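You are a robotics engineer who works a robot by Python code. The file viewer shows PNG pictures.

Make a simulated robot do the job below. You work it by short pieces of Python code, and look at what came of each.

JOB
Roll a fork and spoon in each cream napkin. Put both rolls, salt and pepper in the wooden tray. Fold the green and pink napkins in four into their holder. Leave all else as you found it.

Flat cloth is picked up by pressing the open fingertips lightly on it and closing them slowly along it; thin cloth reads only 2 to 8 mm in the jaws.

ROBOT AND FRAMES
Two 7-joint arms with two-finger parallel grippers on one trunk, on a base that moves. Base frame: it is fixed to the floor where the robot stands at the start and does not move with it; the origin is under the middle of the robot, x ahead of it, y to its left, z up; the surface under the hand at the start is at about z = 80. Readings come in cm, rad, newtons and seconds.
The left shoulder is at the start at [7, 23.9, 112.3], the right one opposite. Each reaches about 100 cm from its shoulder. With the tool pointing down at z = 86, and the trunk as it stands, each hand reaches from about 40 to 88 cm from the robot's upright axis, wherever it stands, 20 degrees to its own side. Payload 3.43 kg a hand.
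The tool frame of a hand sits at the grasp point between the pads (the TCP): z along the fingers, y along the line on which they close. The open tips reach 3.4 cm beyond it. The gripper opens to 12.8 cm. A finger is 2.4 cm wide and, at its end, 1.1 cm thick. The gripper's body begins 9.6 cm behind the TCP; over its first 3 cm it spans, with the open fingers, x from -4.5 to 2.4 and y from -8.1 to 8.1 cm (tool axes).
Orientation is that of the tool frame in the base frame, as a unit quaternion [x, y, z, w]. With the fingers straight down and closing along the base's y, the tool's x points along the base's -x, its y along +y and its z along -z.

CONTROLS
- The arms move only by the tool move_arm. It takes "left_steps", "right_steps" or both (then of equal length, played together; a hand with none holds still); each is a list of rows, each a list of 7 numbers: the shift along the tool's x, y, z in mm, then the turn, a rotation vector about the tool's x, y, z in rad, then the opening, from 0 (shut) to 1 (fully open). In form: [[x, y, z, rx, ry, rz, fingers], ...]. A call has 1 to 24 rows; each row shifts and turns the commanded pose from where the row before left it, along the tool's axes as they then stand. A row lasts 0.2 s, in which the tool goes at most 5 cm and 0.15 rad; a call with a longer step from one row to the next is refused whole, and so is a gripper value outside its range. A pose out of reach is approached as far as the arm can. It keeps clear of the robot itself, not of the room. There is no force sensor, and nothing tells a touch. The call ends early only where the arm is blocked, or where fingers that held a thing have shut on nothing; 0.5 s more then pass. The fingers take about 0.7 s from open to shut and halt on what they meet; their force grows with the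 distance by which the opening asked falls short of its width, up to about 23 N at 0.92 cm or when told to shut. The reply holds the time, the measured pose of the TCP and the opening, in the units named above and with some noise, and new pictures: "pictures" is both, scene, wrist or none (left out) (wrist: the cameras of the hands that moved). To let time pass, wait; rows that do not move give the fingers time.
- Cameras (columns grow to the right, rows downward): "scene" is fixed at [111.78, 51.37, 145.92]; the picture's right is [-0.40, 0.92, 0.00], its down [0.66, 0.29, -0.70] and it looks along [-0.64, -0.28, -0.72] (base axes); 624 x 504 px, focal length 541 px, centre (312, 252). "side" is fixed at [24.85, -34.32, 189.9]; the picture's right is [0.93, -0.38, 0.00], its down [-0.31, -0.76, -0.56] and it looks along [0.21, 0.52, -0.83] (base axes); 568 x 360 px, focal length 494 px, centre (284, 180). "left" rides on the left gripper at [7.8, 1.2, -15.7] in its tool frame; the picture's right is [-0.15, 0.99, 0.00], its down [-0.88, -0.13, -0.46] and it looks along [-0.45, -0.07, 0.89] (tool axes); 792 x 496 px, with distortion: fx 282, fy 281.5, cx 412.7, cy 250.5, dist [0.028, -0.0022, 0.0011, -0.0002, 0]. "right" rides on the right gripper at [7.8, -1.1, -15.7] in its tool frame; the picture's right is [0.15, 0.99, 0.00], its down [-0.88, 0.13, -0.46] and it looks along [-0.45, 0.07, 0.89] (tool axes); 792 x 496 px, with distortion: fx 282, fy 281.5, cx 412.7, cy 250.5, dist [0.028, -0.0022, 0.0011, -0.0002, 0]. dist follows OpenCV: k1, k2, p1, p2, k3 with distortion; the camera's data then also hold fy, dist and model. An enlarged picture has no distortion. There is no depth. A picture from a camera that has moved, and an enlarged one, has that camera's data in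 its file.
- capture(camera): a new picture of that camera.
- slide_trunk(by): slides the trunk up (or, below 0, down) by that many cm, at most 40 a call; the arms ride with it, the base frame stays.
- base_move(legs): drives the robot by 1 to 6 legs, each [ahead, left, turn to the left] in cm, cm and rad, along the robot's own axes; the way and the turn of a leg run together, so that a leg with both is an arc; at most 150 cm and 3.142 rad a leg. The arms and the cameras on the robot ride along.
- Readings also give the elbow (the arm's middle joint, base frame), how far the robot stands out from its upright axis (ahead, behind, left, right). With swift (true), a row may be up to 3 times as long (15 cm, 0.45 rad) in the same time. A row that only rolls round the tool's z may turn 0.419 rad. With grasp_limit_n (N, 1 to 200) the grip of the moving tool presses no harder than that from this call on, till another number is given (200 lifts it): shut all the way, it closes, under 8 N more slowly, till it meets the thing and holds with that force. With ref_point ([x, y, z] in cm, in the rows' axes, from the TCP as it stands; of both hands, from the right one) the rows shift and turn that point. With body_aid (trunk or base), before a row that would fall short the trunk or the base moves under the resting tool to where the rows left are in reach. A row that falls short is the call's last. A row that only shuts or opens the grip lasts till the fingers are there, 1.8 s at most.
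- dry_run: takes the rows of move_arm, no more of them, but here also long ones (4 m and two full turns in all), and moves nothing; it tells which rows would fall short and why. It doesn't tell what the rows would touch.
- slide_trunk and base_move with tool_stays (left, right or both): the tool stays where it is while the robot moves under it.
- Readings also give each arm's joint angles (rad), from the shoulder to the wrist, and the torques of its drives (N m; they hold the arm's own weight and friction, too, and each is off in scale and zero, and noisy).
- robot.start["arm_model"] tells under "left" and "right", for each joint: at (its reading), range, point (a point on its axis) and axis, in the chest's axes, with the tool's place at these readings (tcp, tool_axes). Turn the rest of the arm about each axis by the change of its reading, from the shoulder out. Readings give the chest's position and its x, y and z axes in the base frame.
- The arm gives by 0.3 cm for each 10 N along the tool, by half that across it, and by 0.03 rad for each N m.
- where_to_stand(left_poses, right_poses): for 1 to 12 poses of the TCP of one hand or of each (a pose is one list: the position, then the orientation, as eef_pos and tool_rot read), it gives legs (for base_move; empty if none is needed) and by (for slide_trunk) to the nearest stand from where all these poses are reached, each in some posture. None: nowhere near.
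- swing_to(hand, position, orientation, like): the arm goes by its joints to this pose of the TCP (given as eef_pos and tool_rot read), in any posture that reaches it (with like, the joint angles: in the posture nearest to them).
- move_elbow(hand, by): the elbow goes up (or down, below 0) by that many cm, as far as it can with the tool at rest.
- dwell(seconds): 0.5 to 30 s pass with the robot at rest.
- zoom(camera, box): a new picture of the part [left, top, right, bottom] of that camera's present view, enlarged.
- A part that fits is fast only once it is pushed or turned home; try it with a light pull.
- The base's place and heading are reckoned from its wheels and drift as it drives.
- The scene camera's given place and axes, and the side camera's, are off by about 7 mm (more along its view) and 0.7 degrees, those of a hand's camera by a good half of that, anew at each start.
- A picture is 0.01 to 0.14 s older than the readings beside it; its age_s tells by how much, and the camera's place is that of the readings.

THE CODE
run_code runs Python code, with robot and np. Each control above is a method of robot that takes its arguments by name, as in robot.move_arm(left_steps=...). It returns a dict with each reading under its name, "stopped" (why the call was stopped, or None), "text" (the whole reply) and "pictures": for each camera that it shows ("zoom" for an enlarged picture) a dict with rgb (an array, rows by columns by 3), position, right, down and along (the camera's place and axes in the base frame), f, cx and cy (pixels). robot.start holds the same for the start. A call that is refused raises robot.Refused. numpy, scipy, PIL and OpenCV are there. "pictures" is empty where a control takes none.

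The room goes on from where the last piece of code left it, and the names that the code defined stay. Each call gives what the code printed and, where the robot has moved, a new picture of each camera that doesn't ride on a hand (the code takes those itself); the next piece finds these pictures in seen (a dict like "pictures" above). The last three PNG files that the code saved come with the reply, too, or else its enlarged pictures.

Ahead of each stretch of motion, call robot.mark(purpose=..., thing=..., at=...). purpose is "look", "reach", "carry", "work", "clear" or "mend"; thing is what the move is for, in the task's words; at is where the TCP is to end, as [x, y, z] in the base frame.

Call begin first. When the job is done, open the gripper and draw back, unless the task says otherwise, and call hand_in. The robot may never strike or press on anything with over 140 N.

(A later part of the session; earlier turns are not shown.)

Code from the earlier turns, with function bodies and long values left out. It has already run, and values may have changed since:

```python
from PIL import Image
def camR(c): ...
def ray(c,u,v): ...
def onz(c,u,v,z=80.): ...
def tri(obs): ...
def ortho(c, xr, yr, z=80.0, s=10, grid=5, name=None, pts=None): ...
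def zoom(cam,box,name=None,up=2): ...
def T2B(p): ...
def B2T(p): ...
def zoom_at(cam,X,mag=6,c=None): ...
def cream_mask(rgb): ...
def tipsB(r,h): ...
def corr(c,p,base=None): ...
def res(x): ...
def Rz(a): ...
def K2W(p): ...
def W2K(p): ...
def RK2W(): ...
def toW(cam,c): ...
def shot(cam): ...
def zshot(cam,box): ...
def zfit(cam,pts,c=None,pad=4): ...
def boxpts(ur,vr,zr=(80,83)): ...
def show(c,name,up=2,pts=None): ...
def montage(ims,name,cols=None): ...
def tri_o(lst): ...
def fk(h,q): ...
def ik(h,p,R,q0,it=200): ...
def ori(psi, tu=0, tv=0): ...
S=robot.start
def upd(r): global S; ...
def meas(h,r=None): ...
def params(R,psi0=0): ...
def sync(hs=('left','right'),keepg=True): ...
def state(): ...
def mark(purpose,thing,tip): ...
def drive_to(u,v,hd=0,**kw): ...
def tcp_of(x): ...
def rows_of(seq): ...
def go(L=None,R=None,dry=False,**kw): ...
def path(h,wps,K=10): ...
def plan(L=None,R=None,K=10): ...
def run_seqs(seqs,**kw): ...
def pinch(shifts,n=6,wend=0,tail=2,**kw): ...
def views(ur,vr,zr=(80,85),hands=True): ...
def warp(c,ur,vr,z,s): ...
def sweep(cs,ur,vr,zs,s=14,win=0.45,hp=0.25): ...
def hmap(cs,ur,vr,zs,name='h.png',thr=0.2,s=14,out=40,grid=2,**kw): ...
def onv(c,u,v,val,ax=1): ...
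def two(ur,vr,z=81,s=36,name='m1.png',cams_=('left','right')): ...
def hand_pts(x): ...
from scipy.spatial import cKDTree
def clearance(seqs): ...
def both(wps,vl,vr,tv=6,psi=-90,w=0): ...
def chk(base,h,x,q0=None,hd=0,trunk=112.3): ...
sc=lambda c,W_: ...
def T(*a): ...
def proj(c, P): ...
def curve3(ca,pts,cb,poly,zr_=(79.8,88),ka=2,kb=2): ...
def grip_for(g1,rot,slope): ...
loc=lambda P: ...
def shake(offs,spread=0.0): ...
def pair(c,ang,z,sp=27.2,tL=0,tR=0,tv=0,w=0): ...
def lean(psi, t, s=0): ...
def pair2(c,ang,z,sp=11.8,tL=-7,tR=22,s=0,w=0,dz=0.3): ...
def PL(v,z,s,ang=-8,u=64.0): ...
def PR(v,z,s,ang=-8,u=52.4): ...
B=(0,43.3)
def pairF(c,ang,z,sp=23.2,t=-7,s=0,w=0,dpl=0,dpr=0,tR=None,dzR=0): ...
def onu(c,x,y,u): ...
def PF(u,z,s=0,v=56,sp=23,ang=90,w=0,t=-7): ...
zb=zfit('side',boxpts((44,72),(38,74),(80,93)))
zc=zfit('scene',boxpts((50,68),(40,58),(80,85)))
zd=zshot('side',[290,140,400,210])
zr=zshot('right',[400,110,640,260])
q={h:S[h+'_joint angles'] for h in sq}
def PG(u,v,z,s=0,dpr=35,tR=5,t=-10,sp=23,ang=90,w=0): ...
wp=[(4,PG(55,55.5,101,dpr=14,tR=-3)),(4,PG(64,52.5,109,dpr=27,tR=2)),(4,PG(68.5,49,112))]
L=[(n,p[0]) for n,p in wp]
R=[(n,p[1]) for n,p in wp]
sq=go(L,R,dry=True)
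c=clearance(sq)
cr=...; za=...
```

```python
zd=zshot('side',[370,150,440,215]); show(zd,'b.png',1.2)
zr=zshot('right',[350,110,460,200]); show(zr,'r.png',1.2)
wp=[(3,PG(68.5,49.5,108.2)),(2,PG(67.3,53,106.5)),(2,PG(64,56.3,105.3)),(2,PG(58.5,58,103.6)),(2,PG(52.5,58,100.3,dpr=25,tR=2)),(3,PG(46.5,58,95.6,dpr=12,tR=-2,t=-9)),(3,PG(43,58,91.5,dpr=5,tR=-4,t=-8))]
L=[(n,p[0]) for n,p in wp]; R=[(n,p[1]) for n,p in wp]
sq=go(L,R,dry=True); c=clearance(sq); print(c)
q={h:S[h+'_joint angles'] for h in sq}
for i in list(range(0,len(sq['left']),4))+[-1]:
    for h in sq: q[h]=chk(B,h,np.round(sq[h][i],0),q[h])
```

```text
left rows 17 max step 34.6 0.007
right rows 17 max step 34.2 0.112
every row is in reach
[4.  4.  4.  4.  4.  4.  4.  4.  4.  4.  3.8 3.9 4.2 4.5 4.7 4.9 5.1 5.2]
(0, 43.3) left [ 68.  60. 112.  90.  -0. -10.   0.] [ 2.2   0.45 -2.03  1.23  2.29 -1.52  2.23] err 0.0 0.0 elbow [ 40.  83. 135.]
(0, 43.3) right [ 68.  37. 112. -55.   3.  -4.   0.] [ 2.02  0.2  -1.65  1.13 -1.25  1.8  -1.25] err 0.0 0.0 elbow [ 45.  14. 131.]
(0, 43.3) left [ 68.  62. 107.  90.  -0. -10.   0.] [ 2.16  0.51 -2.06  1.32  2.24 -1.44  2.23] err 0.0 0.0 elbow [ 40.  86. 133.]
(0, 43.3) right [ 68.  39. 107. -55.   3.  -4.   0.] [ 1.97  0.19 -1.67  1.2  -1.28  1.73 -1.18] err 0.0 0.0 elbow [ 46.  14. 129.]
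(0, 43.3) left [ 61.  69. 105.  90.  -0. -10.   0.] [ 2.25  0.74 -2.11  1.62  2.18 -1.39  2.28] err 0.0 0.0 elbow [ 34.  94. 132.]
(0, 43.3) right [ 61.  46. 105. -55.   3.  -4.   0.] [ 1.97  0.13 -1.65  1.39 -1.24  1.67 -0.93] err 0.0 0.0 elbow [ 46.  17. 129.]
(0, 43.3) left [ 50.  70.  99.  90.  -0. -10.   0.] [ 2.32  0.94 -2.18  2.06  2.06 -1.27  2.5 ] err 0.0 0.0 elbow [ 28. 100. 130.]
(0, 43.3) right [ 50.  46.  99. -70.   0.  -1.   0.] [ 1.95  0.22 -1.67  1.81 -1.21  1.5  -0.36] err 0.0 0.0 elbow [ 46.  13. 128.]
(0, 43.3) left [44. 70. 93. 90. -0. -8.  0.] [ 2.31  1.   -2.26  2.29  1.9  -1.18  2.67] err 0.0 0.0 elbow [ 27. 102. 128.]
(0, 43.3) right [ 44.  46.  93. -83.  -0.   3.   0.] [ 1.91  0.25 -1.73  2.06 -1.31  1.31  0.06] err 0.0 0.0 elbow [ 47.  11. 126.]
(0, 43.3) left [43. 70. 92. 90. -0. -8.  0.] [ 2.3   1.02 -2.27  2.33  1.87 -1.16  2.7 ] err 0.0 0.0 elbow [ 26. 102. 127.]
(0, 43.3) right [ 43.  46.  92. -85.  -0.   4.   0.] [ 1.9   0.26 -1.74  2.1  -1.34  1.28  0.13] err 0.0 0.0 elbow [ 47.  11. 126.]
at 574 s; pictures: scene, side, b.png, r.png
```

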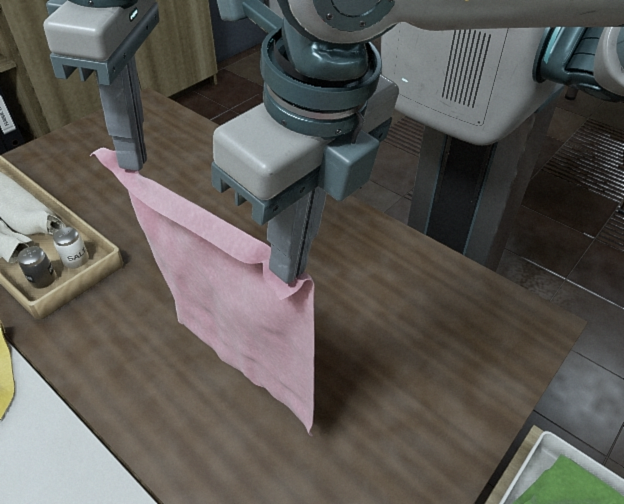

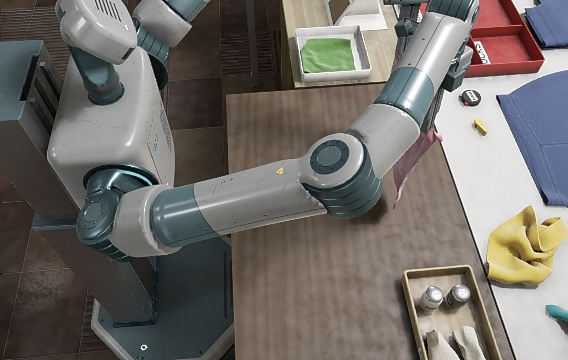

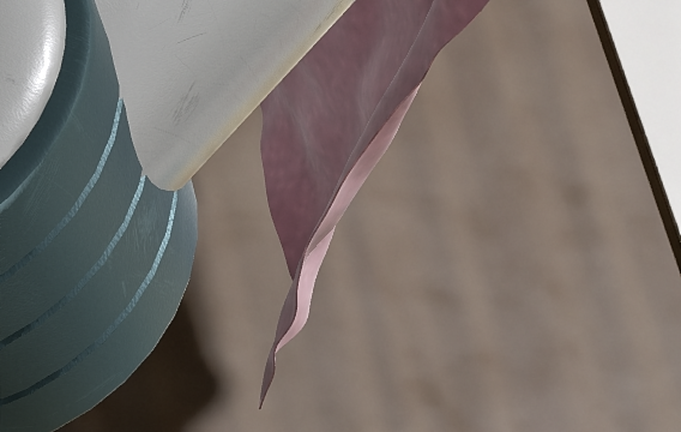

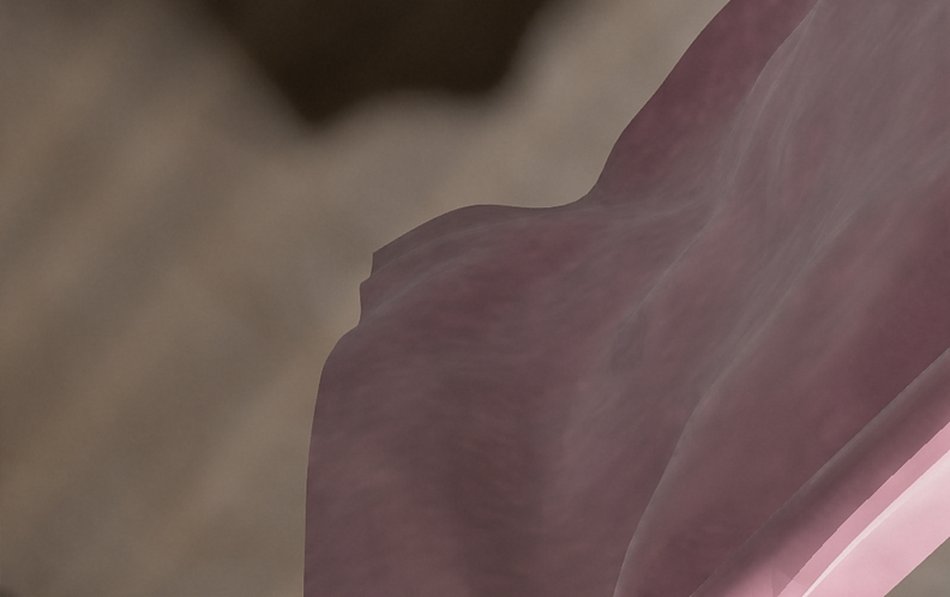

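```python
print(T((zd,260/1.2*2,408/1.2*2),(zr,373/1.2*2,254/1.2*2)))
for nm,p,u in [('P4',(627,722),68.5),('b',(580,665),68.5),('b',(510,615),68.5),('b',(440,558),68.5),('b',(362,488),68.5)]:
    print(nm,onu(za,p[0]/1.7,p[1]/1.7,u).round(1))
print(onu(zb,0,0,68) if False else '')
for p in [(820,60),(760,135),(700,190),(680,222)]: print(onu(cr,p[0]/1.6,p[1]/1.6,68.3).round(1))
```

```text
(array([65.63, 34.13, 85.29]), array([0.23, 0.23]))
P4 [68.5 63.4 83.1]
b [68.5 59.6 85.4]
b [68.5 53.4 84.3]
b [68.5 46.6 84.1]
b [68.5 38.6 84.8]

[68.3 54.5 86.4]
[68.3 48.  89.2]
[68.3 41.9 84.7]
[68.3 39.2 88.7]
at 574 s; pictures: none, as the robot has not moved
```

```python
mark('work','pink napkin',(43,58,91.5))
go(L,R)
za=zfit('scene',boxpts((40,68),(38,76),(80,93))); show(za,'a.png',1.7)
cl=shot('left'); cr=shot('right'); show(cr,'r.png',1.4)
a=ortho(za,(40,73),(37,79),80.1,14,5); b=ortho(cr,(40,73),(37,79),80.1,14,5)
I=Image.new('RGB',(a.width*2,a.height)); I.paste(a,(0,0)); I.paste(b,(a.width,0)); I.save('o.png')
```

```text
left tip [43.   69.8  91.46] ori [90.   0.1 -8. ] w 0.19 | err [-0.    0.3  -0.04] q [ 2.24  1.03 -2.2   2.35  1.84 -1.19  2.74]
right tip [42.94 46.75 91.4 ] ori [-84.9  -0.1   3.9] w 0.18 | err [-0.06  0.25 -0.1 ] q [ 1.91  0.25 -1.74  2.12 -1.35  1.26  0.16]
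base [-0.  43.3] 0.08 t 577.8
at 578 s; pictures: scene, side, a.png, r.png, o.png
```

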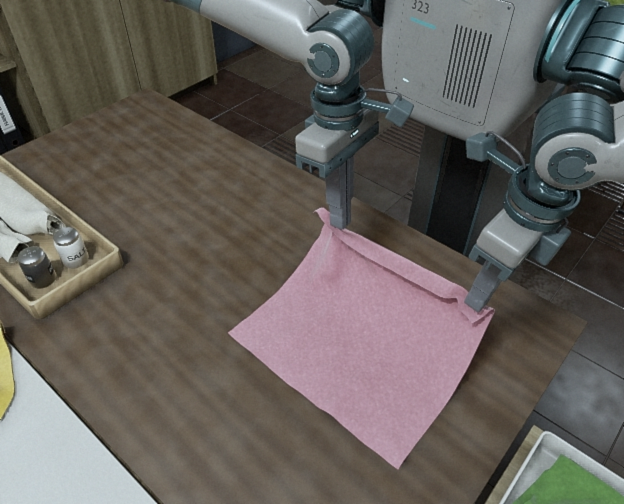

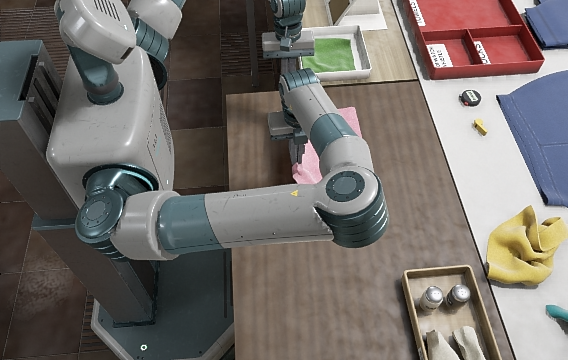

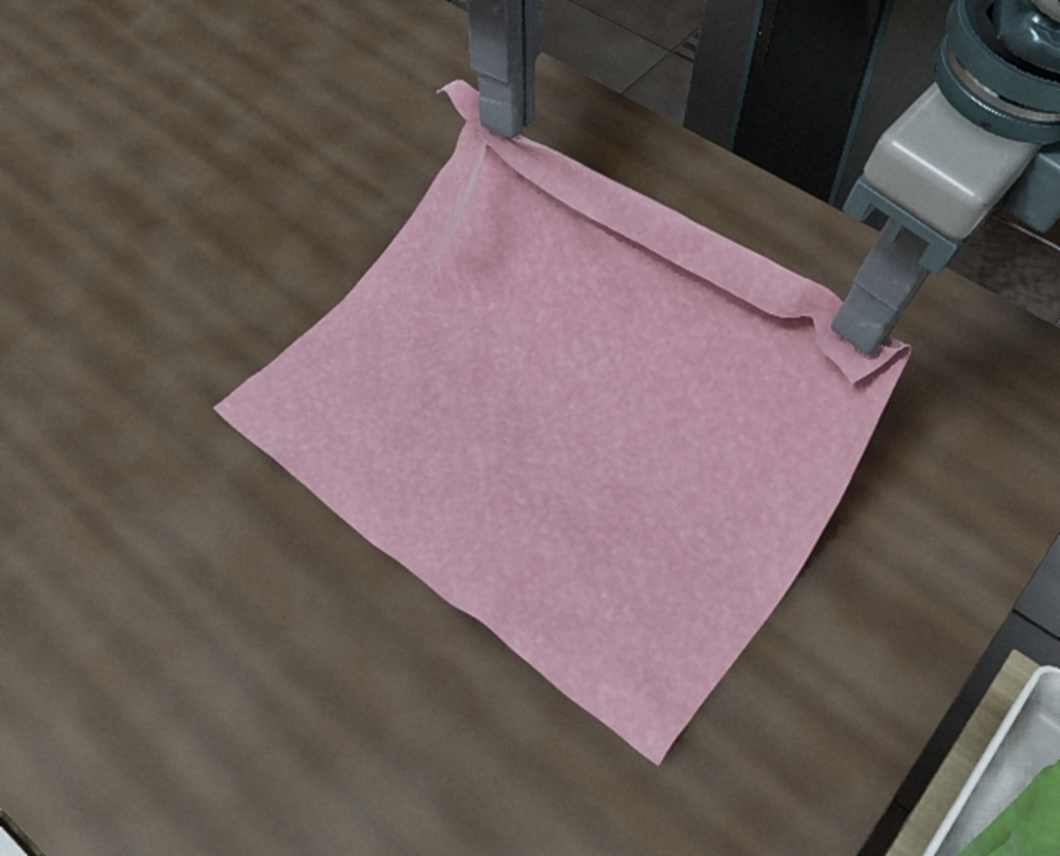

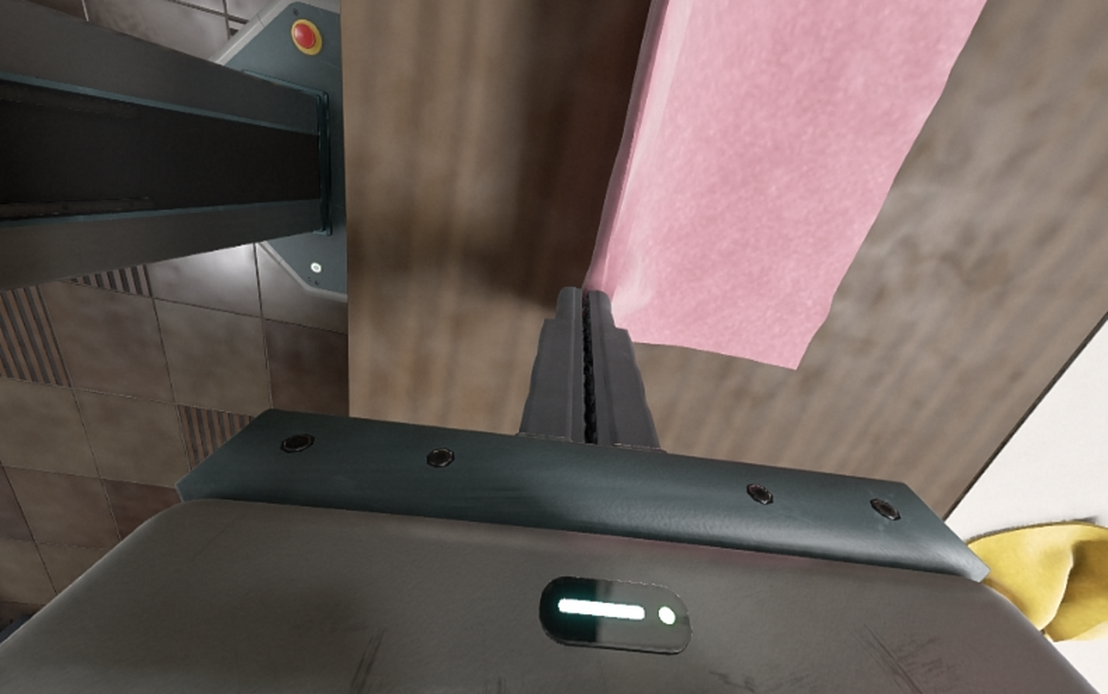

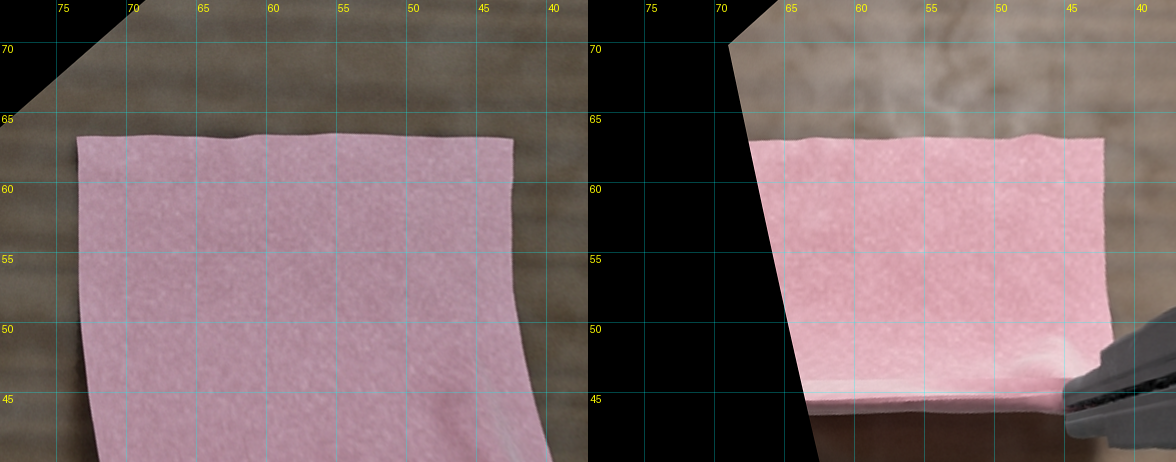

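```python
for nm,p,u in [('topL',(910,347),42.5),('P1',(853,384),45),('P2',(437,92),45),('sideR',(467,120),43)]:
    print(nm,onu(za,p[0]/1.7,p[1]/1.7,u).round(1))
def PH(u,z,s=0,v=58.8,sp=23.3,w=0,t=-7,tR=-4,dpr=0): return pairF((u,v),90,z,sp,t=t,s=s,w=w,dpr=dpr,tR=tR)
wp=[(3,PH(47.3,91.2,8,v=58.4,sp=23.1)),(2,PH(51,89.8,17)),(2,PH(54.6,87.2,26)),(2,PH(57.2,84.2,30)),(3,PH(58.4,81.8,28))]
L=[(n,p[0]) for n,p in wp]; R=[(n,p[1]) for n,p in wp]
sq=go(L,R,dry=True); c=clearance(sq); print(c)
q={h:S[h+'_joint angles'] for h in sq}
for i in list(range(0,len(sq['left']),3)):
    for h in sq: q[h]=chk(B,h,np.round(sq[h][i],0),q[h])
```

```text
topL [42.5 72.6 91.5]
P1 [45.  71.3 89.8]
P2 [45.  43.6 93.1]
sideR [43.  44.3 89.9]
left rows 12 max step 21.5 0.086
right rows 12 max step 21.5 0.086
every row is in reach
[5.2 5.1 5.1 5.2 5.3 5.4 5.4 5.4 5.4 5.4 5.4 5.4 5.4]
(0, 43.3) left [43. 70. 92. 90. -0. -8.  0.] [ 2.24  1.04 -2.2   2.33  1.85 -1.2   2.71] err 0.0 0.0 elbow [ 27. 103. 126.]
(0, 43.3) right [ 43.  46.  92. -85.  -0.   4.   0.] [ 1.91  0.26 -1.74  2.1  -1.34  1.27  0.13] err 0.0 0.0 elbow [ 47.  11. 126.]
(0, 43.3) left [47. 70. 91. 89.  8. -7.  0.] [ 2.22  1.02 -2.21  2.33  1.68 -1.14  2.77] err 0.0 0.0 elbow [ 27. 102. 126.]
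(0, 43.3) right [ 47.  47.  91. -89.   8.   4.   0.] [ 1.92  0.22 -1.8   2.08 -1.49  1.25  0.25] err 0.0 0.0 elbow [ 47.  13. 126.]
(0, 43.3) left [53. 70. 89. 87. 22. -8.  0.] [ 2.14  1.03 -2.24  2.35  1.3  -1.02  2.91] err 0.0 0.0 elbow [ 28. 102. 124.]
(0, 43.3) right [ 53.  47.  89. -88.  22.   4.   0.] [ 1.92  0.19 -1.9   2.1  -1.79  1.24  0.37] err 0.0 0.0 elbow [ 47.  14. 126.]
(0, 43.3) left [57. 70. 84. 86. 30. -8.  0.] [ 1.77  1.06 -2.    2.32  0.95 -1.07  2.98] err 0.0 0.0 elbow [ 30. 103. 116.]
(0, 43.3) right [ 57.  47.  84. -88.  30.   5.   0.] [ 1.84  0.16 -2.01  2.08 -2.08  1.23  0.49] err 0.0 0.0 elbow [ 48.  15. 122.]
(0, 43.3) left [58. 70. 82. 86. 28. -8.  0.] [ 1.75  1.04 -2.02  2.26  0.97 -1.03  2.95] err 0.0 0.0 elbow [ 31. 102. 115.]
(0, 43.3) right [ 58.  47.  82. -88.  28.   5.   0.] [ 1.8   0.17 -2.03  2.02 -2.07  1.19  0.44] err 0.0 0.0 elbow [ 48.  15. 121.]
at 578 s; pictures: scene, side
```

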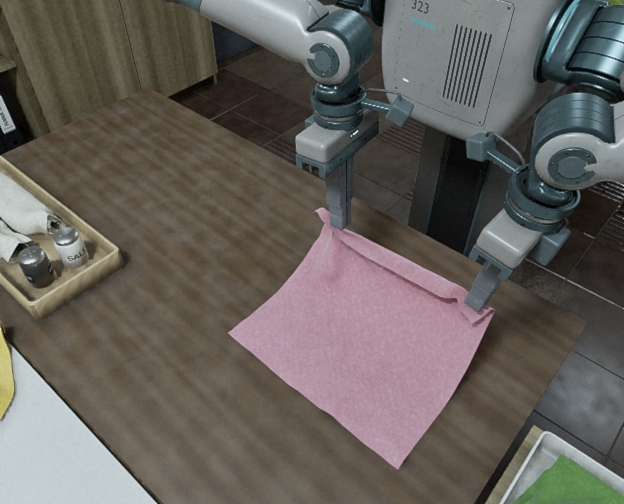

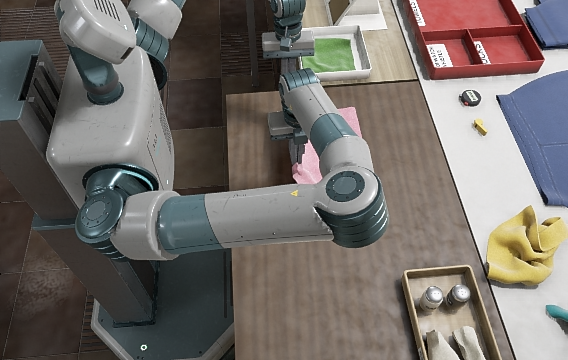

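```python
def PH(u,z,s=0,v=58.8,sp=23.3,w=0,t=-7,tR=-4,dpr=0,dpl=-5): return pairF((u,v),90,z,sp,t=t,s=s,w=w,dpr=dpr,tR=tR,dpl=dpl)
wp=[(3,PH(47.3,91.2,5,v=58.4,sp=23.1,dpl=-2)),(2,PH(51,89.8,11,dpl=-4)),(2,PH(54.6,87.2,17)),(2,PH(57.2,84.2,21)),(3,PH(58.4,81.8,20))]
L=[(n,p[0]) for n,p in wp]; R=[(n,p[1]) for n,p in wp]
sq=go(L,R,dry=True); c=clearance(sq); print(c)
mark('work','pink napkin',(58.4,58.8,81.8))
go(L,R)
za=zfit('scene',boxpts((44,66),(39,76),(80,85))); show(za,'a.png',1.9)
cl=shot('left'); cr=shot('right')
a=ortho(za,(42,70),(37,79),80.4,14,5); b=ortho(cr,(42,70),(37,79),80.4,14,5); c_=ortho(cl,(42,70),(37,79),80.4,14,5)
I=Image.new('RGB',(a.width*2,a.height*2)); I.paste(a,(0,0)); I.paste(b,(a.width,a.height)); I.paste(c_,(0,a.height)); I.save('o.png')
```

```text
left rows 12 max step 21.4 0.058
right rows 12 max step 21.4 0.056
every row is in reach
[5.2 5.1 5.1 5.1 5.3 5.4 5.5 5.7 5.7 5.8 5.8 5.8 5.7]
left tip [58.44 70.68 81.74] ori [82.  19.  -9.5] w 0.19 | err [ 0.04  0.23 -0.06] q [ 1.87  1.   -2.11  2.15  1.27 -0.96  2.7 ]
right tip [58.35 47.41 81.71] ori [-88.4  20.2   4.5] w 0.18 | err [-0.05  0.26 -0.09] q [ 1.78  0.2  -1.96  1.95 -1.89  1.17  0.27]
base [-0.  43.3] 0.08 t 580.8
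at 581 s; pictures: scene, side, a.png, o.png
```

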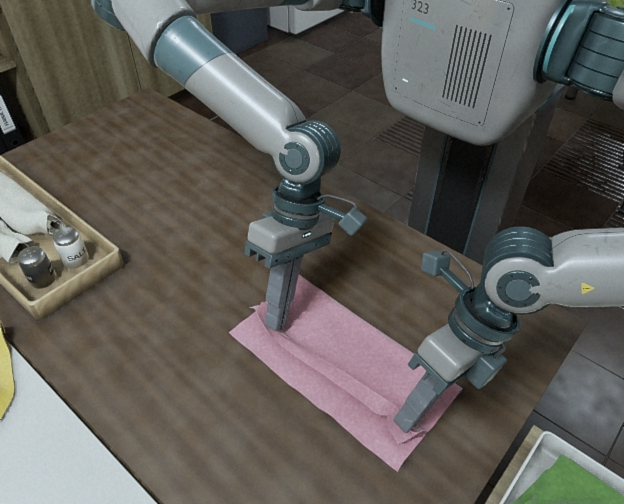

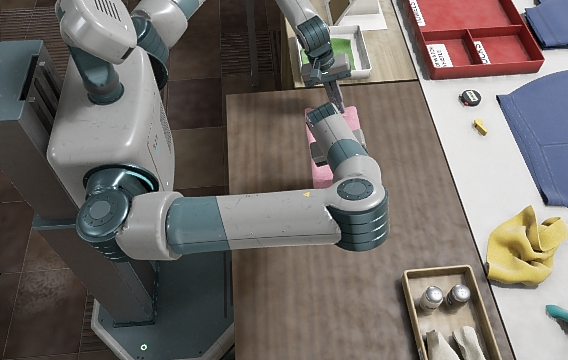

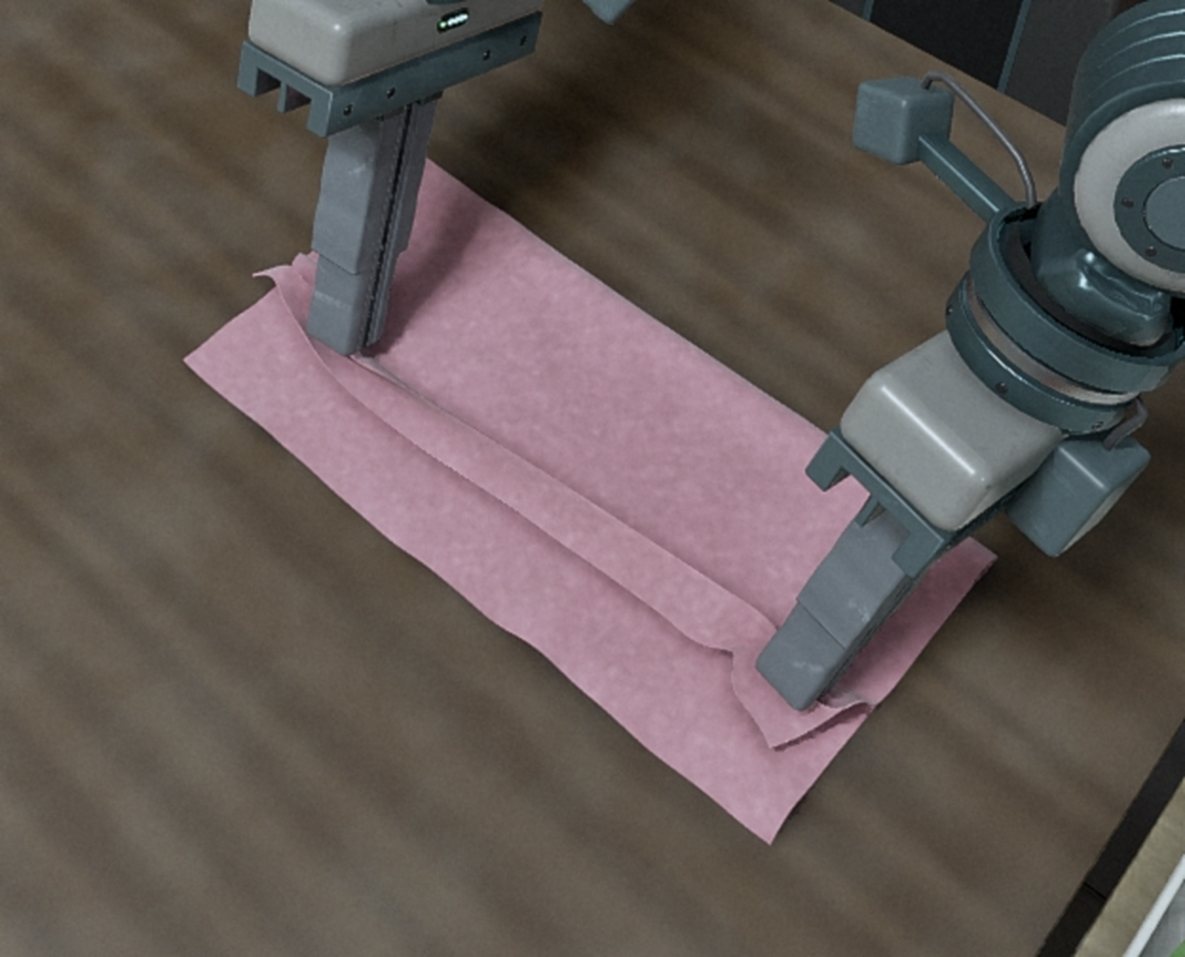

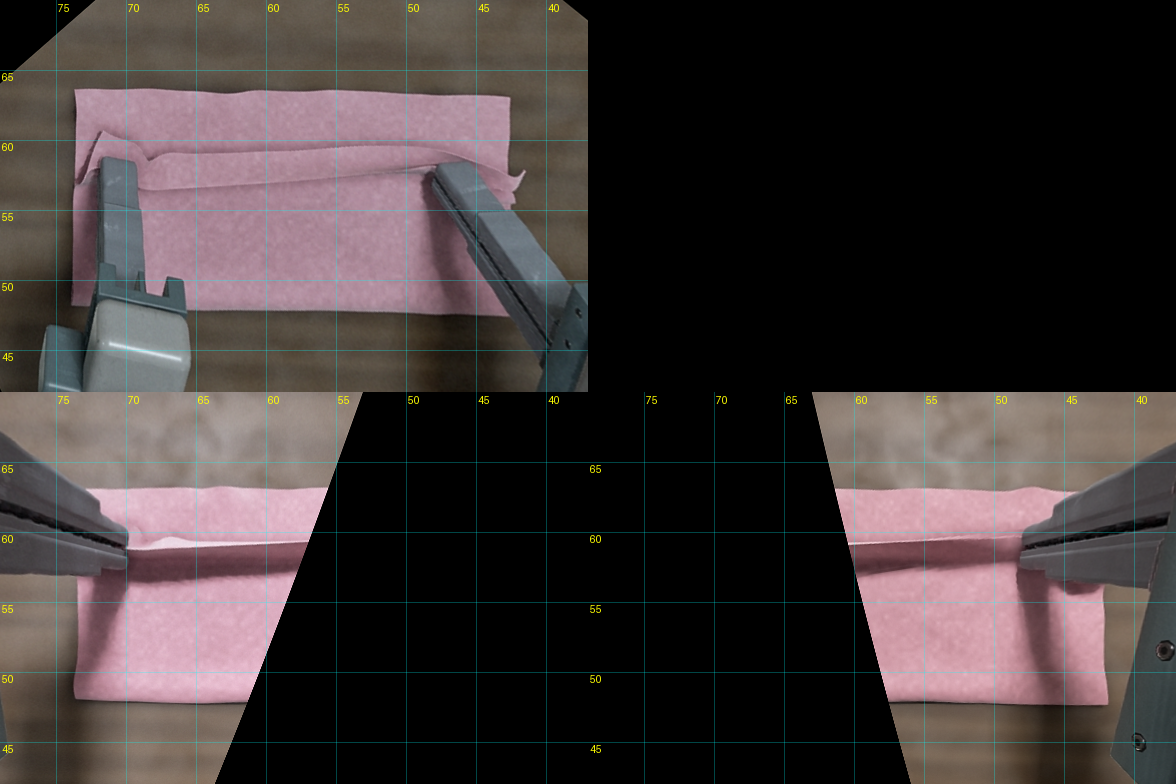

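```python
wp=[(4,PH(58.0,80.55,2,t=-6,tR=-4,dpl=-2))]
L=[(n,p[0]) for n,p in wp]; R=[(n,p[1]) for n,p in wp]
go(L,R)
mark('clear','pink napkin',(59.5,58.8,86))
wp=[(1,PH(58.0,80.45,0,t=-6,tR=-4,dpl=-2,w=0.5)),(4,PH(59.3,80.45,0,t=-6,tR=-4,dpl=-2,w=3.0)),(1,PH(59.45,80.5,0,t=-6,tR=-4,dpl=-2,w=3.0)),(4,PH(59.5,86,0,t=-6,tR=-4,dpl=-2,w=3.0))]
L=[(n,p[0]) for n,p in wp]; R=[(n,p[1]) for n,p in wp]
go(L,R)
def look3(ur=(42,70),vr=(37,79),z=80.4):
    global za,cl,cr
    za=zfit('scene',boxpts((ur[0]+2,ur[1]-3),(vr[0]+2,vr[1]-3),(80,85))); show(za,'a.png',1.9)
    cl=shot('left'); cr=shot('right')
    a=ortho(za,ur,vr,z,14,5); b=ortho(cr,ur,vr,z,14,5); c_=ortho(cl,ur,vr,z,14,5); d=ortho(zfit('side',boxpts(ur,vr,(80,82))),ur,vr,z,14,5)
    I=Image.new('RGB',(a.width*2,a.height*2)); I.paste(a,(0,0)); I.paste(d,(a.width,0)); I.paste(b,(a.width,a.height)); I.paste(c_,(0,a.height)); I.save('o.png')
look3()
```

```text
left tip [57.99 70.69 80.55] ori [88.   1.9 -6.2] w 0.19 | err [-0.01  0.24  0.  ] q [ 1.86  0.86 -2.11  1.91  1.68 -1.1   2.51]
right tip [57.96 47.45 80.47] ori [-89.8   2.1   4.2] w 0.18 | err [-0.04  0.3  -0.08] q [ 1.71  0.21 -1.89  1.7  -1.5   1.19 -0.11]
base [-0.  43.3] 0.08 t 582.3
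left tip [59.54 70.74 85.95] ori [88.  -0.3 -6.1] w 2.99 | err [ 0.04  0.29 -0.05] q [ 1.93  0.83 -2.07  1.83  1.82 -1.21  2.42]
right tip [59.42 47.35 85.87] ori [-89.8   0.1   3.8] w 2.98 | err [-0.08  0.2  -0.13] q [ 1.78  0.21 -1.84  1.62 -1.37  1.27 -0.2 ]
base [-0.  43.3] 0.08 t 584.9
at 585 s; pictures: scene, side, a.png, o.png
```

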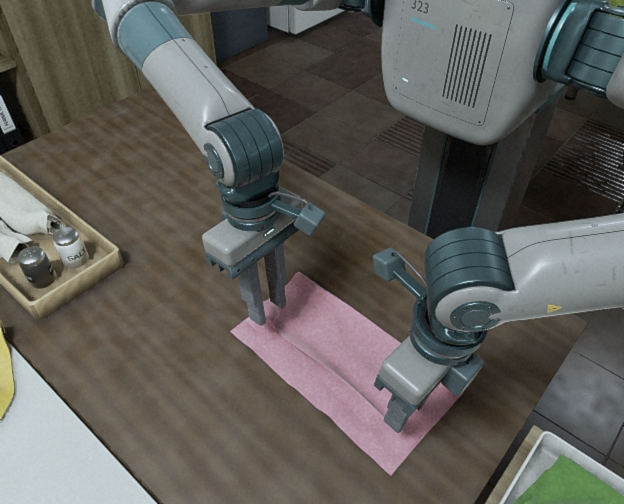

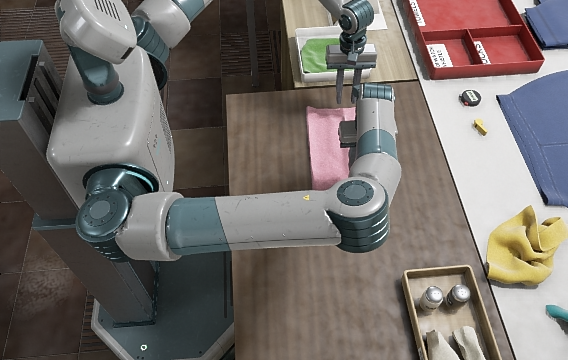

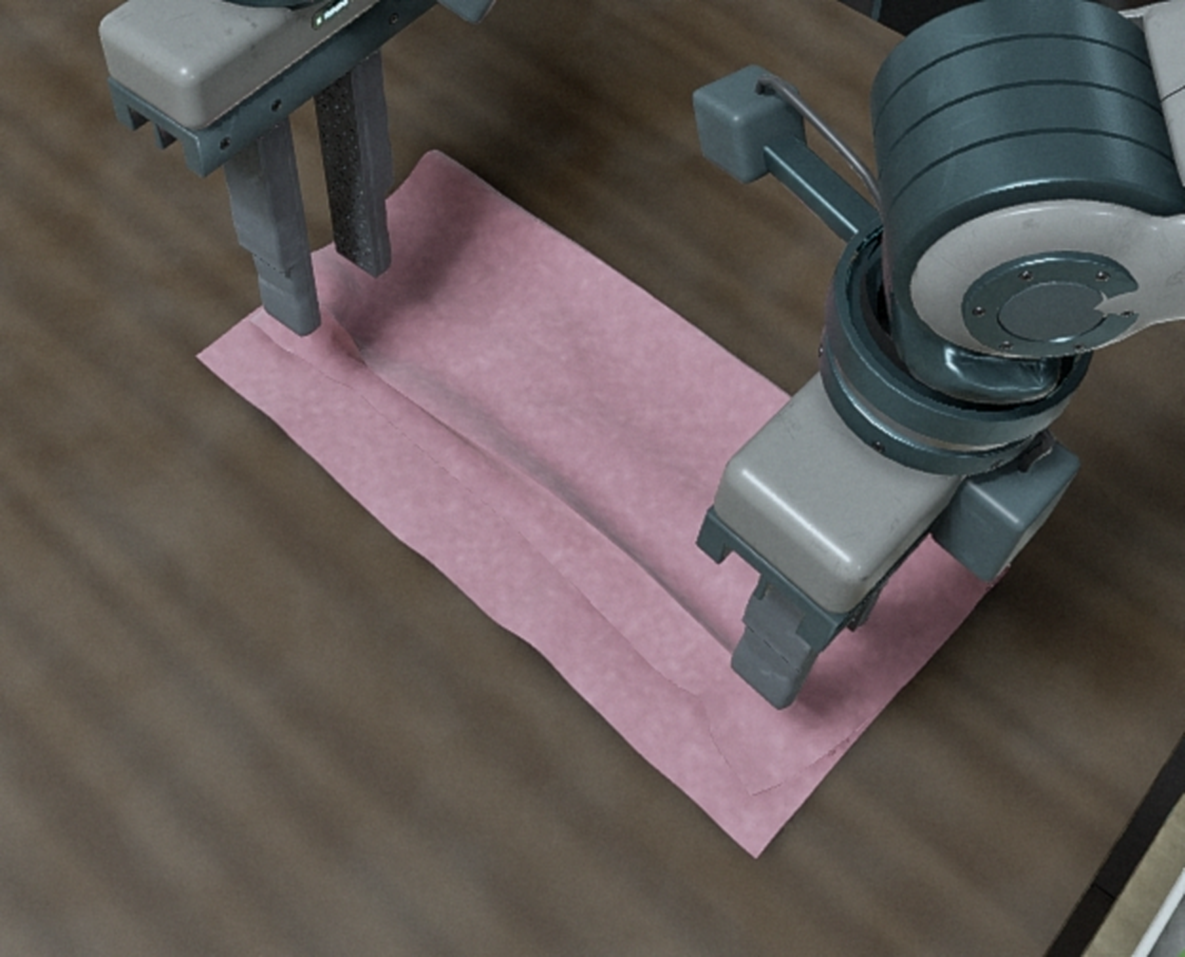

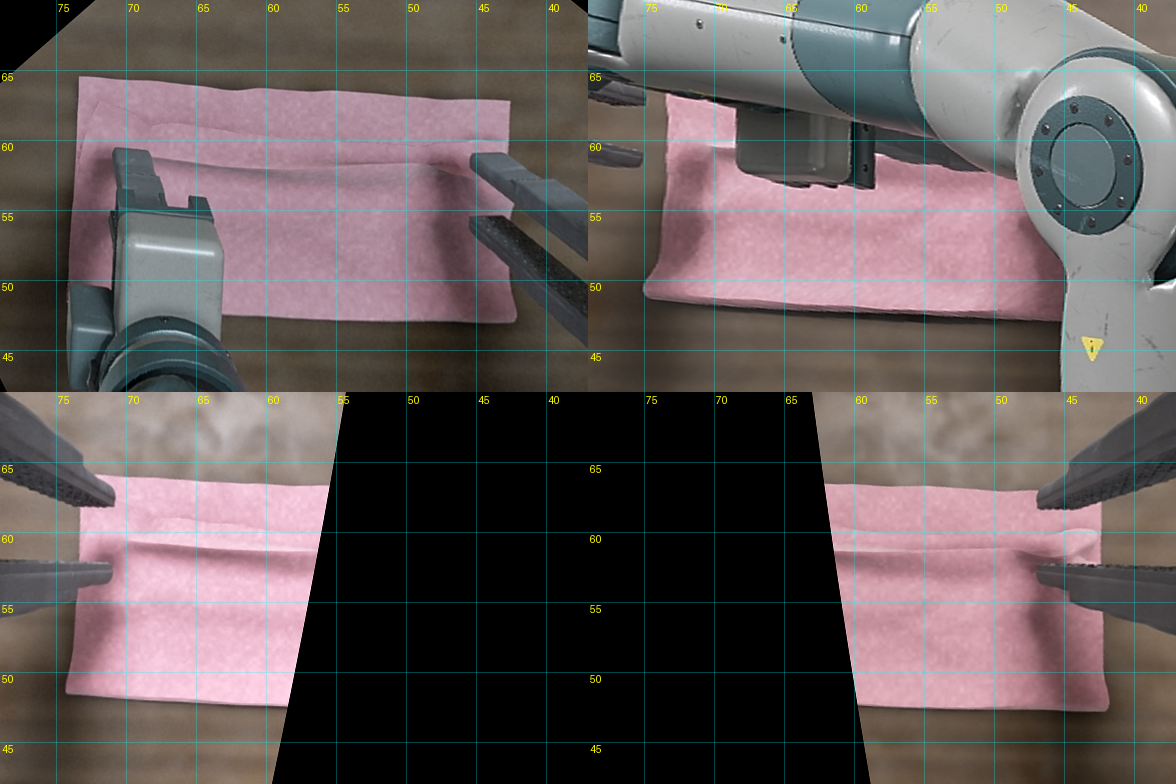

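```python
z1=zfit('scene',boxpts((54,64),(41,58),(80,83))); show(z1,'a.png',1.7)
z2=zfit('right',boxpts((53,65),(41,60),(80,82))); show(z2,'r.png',1.4)
z3=zfit('left',boxpts((53,66),(57,74),(80,82))); show(z3,'l.png',1.4)
```

```text
at 585 s; pictures: a.png, r.png, l.png
```

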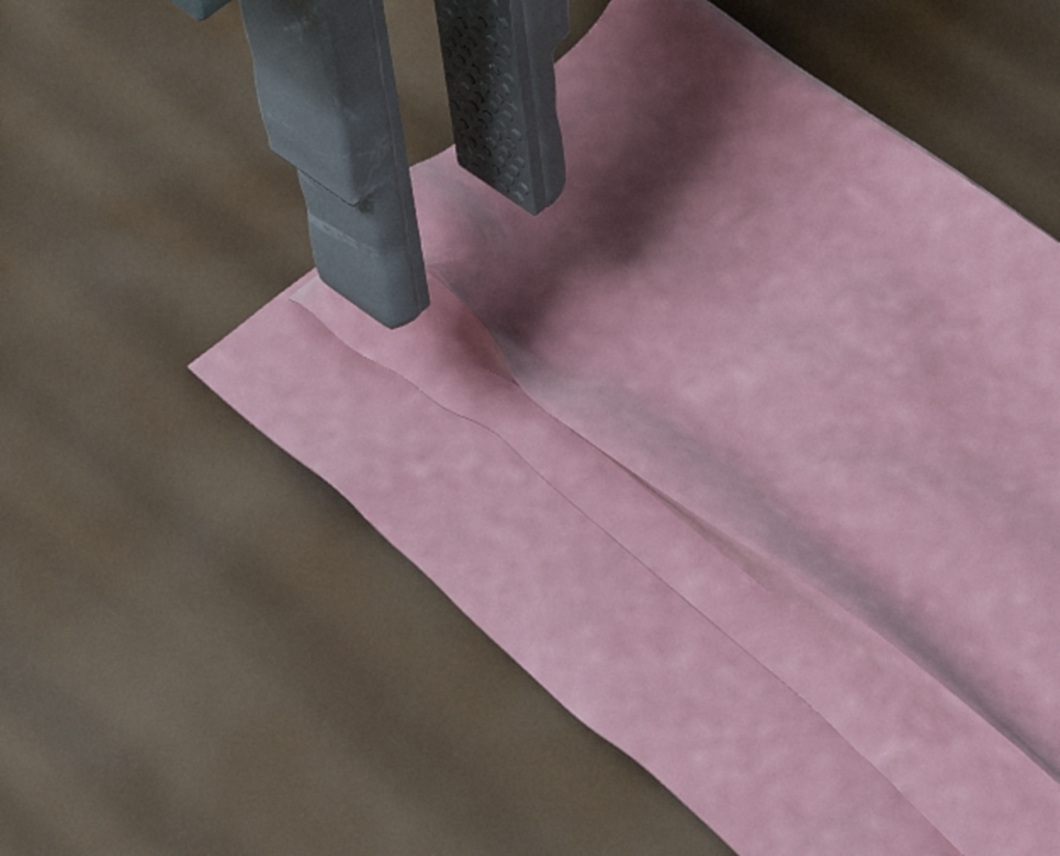

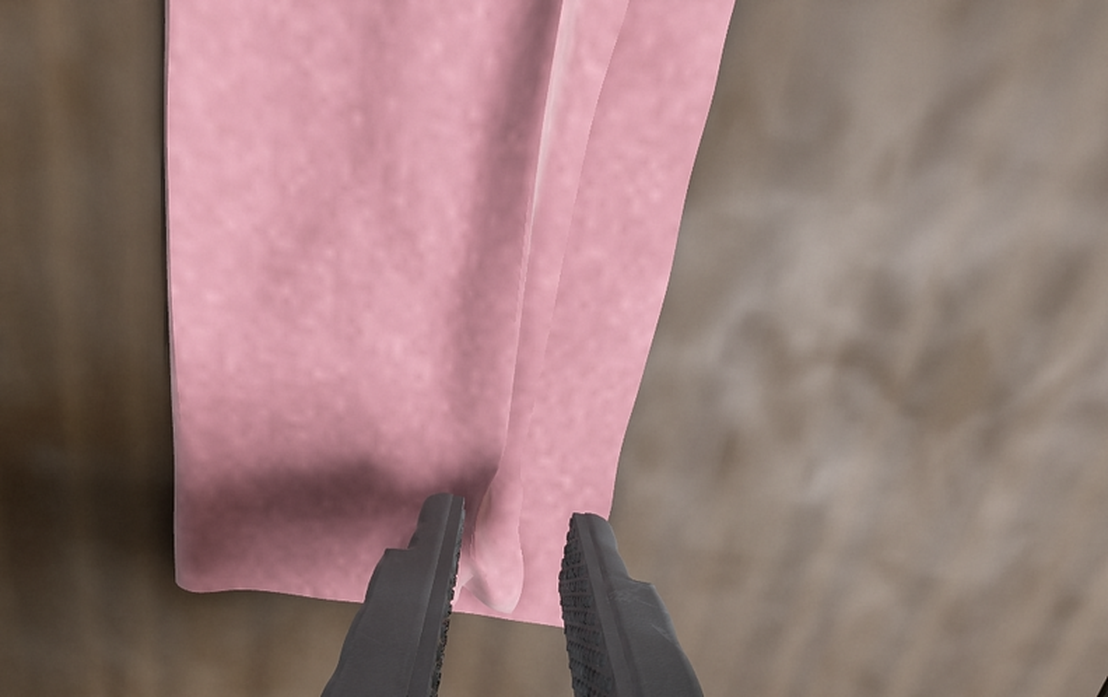

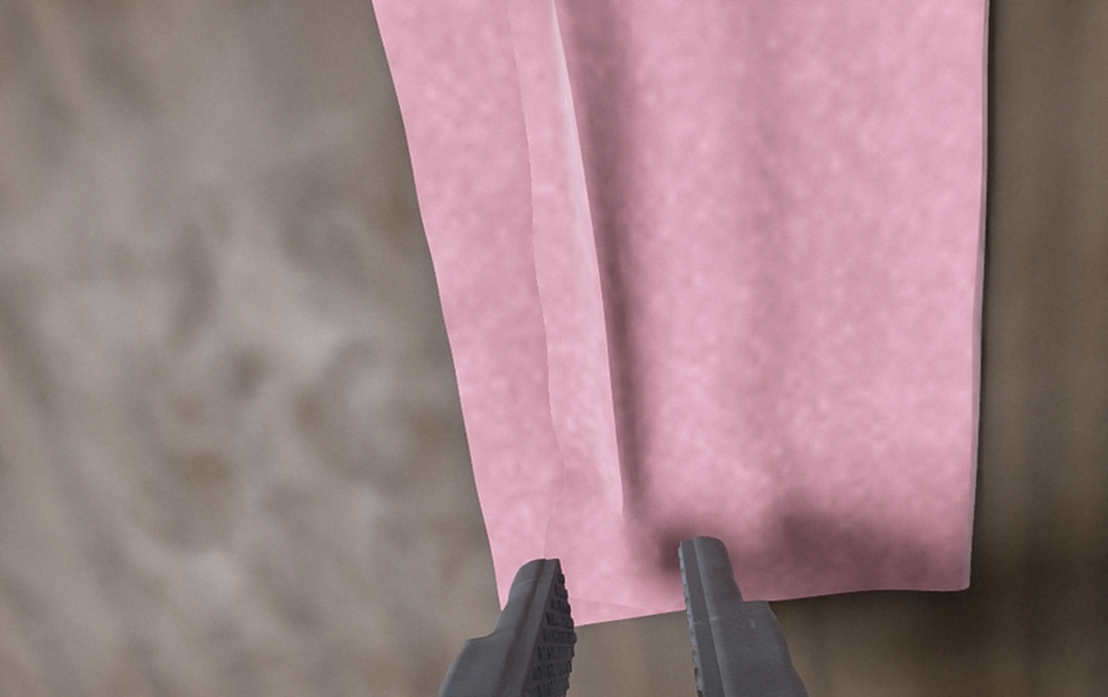

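```python
for nm,p,z in [('edge',(546,370),80.4),('edge',(522,480),80.4),('edge',(570,230),80.4),('edge',(600,100),80.4),('apex',(513,370),81.8),('apex',(497,470),81.6),('apex',(533,200),81.8),('low',(628,430),80.2),('low',(680,220),80.2),('fold',(172,400),80.7),('fold',(168,100),80.7),('P2',(512,612),80.6)]:
    print('R',nm,onz(z2,p[0]/1.4,p[1]/1.4,z).round(2))
for nm,p,z in [('edge',(535,250),80.4),('edge',(548,380),80.4),('edge',(518,80),80.4),('apex',(598,280),81.7),('apex',(565,80),81.8),('low',(432,250),80.2),('low',(395,90),80.2),('fold',(985,200),80.7)]:
    print('L',nm,onz(z3,p[0]/1.4,p[1]/1.4,z).round(2))
def PS(uL,uR,z,wL,wR,vL=64.3,vR=47.0,t=-11):
    return (uL,vL,z)+lean(88,t,0)+(wL,),(uR,vR,z)+lean(-90,t,0)+(wR,)
p=PS(58.1,57.4,80.15,3,3); print(cKDTree(hand_pts(np.array(p[0]))).query(hand_pts(np.array(p[1])))[0].min())
```

```text
R edge [59.85 51.7  80.4 ]
R edge [59.63 47.89 80.4 ]
R edge [59.9 55.9 80.4]
R edge [60.16 59.34 80.4 ]
R apex [58.72 51.64 81.8 ]
R apex [58.66 48.37 81.6 ]
R apex [58.59 56.36 81.8 ]
R low [63.05 50.13 80.2 ]
R low [63.28 56.7  80.2 ]
R fold [47.49 48.94 80.7 ]
R fold [47.74 57.44 80.7 ]
R P2 [60.02 42.82 80.6 ]
L edge [60.51 61.86 80.4 ]
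L edge [60.94 65.36 80.4 ]
L edge [60.02 57.83 80.4 ]
L apex [58.83 63.09 81.7 ]
L apex [58.73 58.49 81.8 ]
L low [63.48 61.28 80.2 ]
L low [63.39 57.37 80.2 ]
L fold [47.91 62.99 80.7 ]
3.051711373858215
at 585 s; pictures: none, as the robot has not moved
```

```python
def PS(fL,rL,fR,rR,z,vL=65.3,vR=44.2,t=-6):
    return ((fL+rL)/2,vL,z)+lean(88,t,0)+(fL-rL,),((fR+rR)/2,vR,z)+lean(-90,t,0)+(fR-rR,)
wp=[(4,PS(59.7,56.0,58.75,54.4,82.6)),(3,PS(59.7,56.0,58.75,54.4,80.1))]
L=[(n,p[0]) for n,p in wp]; R=[(n,p[1]) for n,p in wp]
sq=go(L,R,dry=True); print(clearance(sq))
mark('work','pink napkin',(58,55,80.1))
go(L,R)
z1=zfit('scene',boxpts((52,64),(41,56),(80,83))); show(z1,'a.png',1.5)
z2=zfit('right',boxpts((52,65),(41,56),(80,82))); show(z2,'r.png',1.2)
z3=zfit('left',boxpts((53,66),(55,70),(80,82))); show(z3,'l.png',1.2)
```

```text
left rows 7 max step 22.1 0.0
right rows 7 max step 18.2 0.013
every row is in reach
[4.9 4.3 3.9 3.5 3.4 3.4 3.4 3.4]
left tip [57.9  65.6  80.32] ori [87.9 -0.2 -6. ] w 3.67 | err [0.05 0.3  0.22] q [ 1.85  0.74 -2.11  1.89  1.73 -1.09  2.58]
right tip [56.53 44.46 80.28] ori [-89.9   0.1   5.8] w 4.36 | err [-0.05  0.26  0.18] q [ 1.71  0.29 -1.89  1.77 -1.48  1.18 -0.12]
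base [-0.  43.3] 0.08 t 586.9
at 587 s; pictures: scene, side, a.png, r.png, l.png
```

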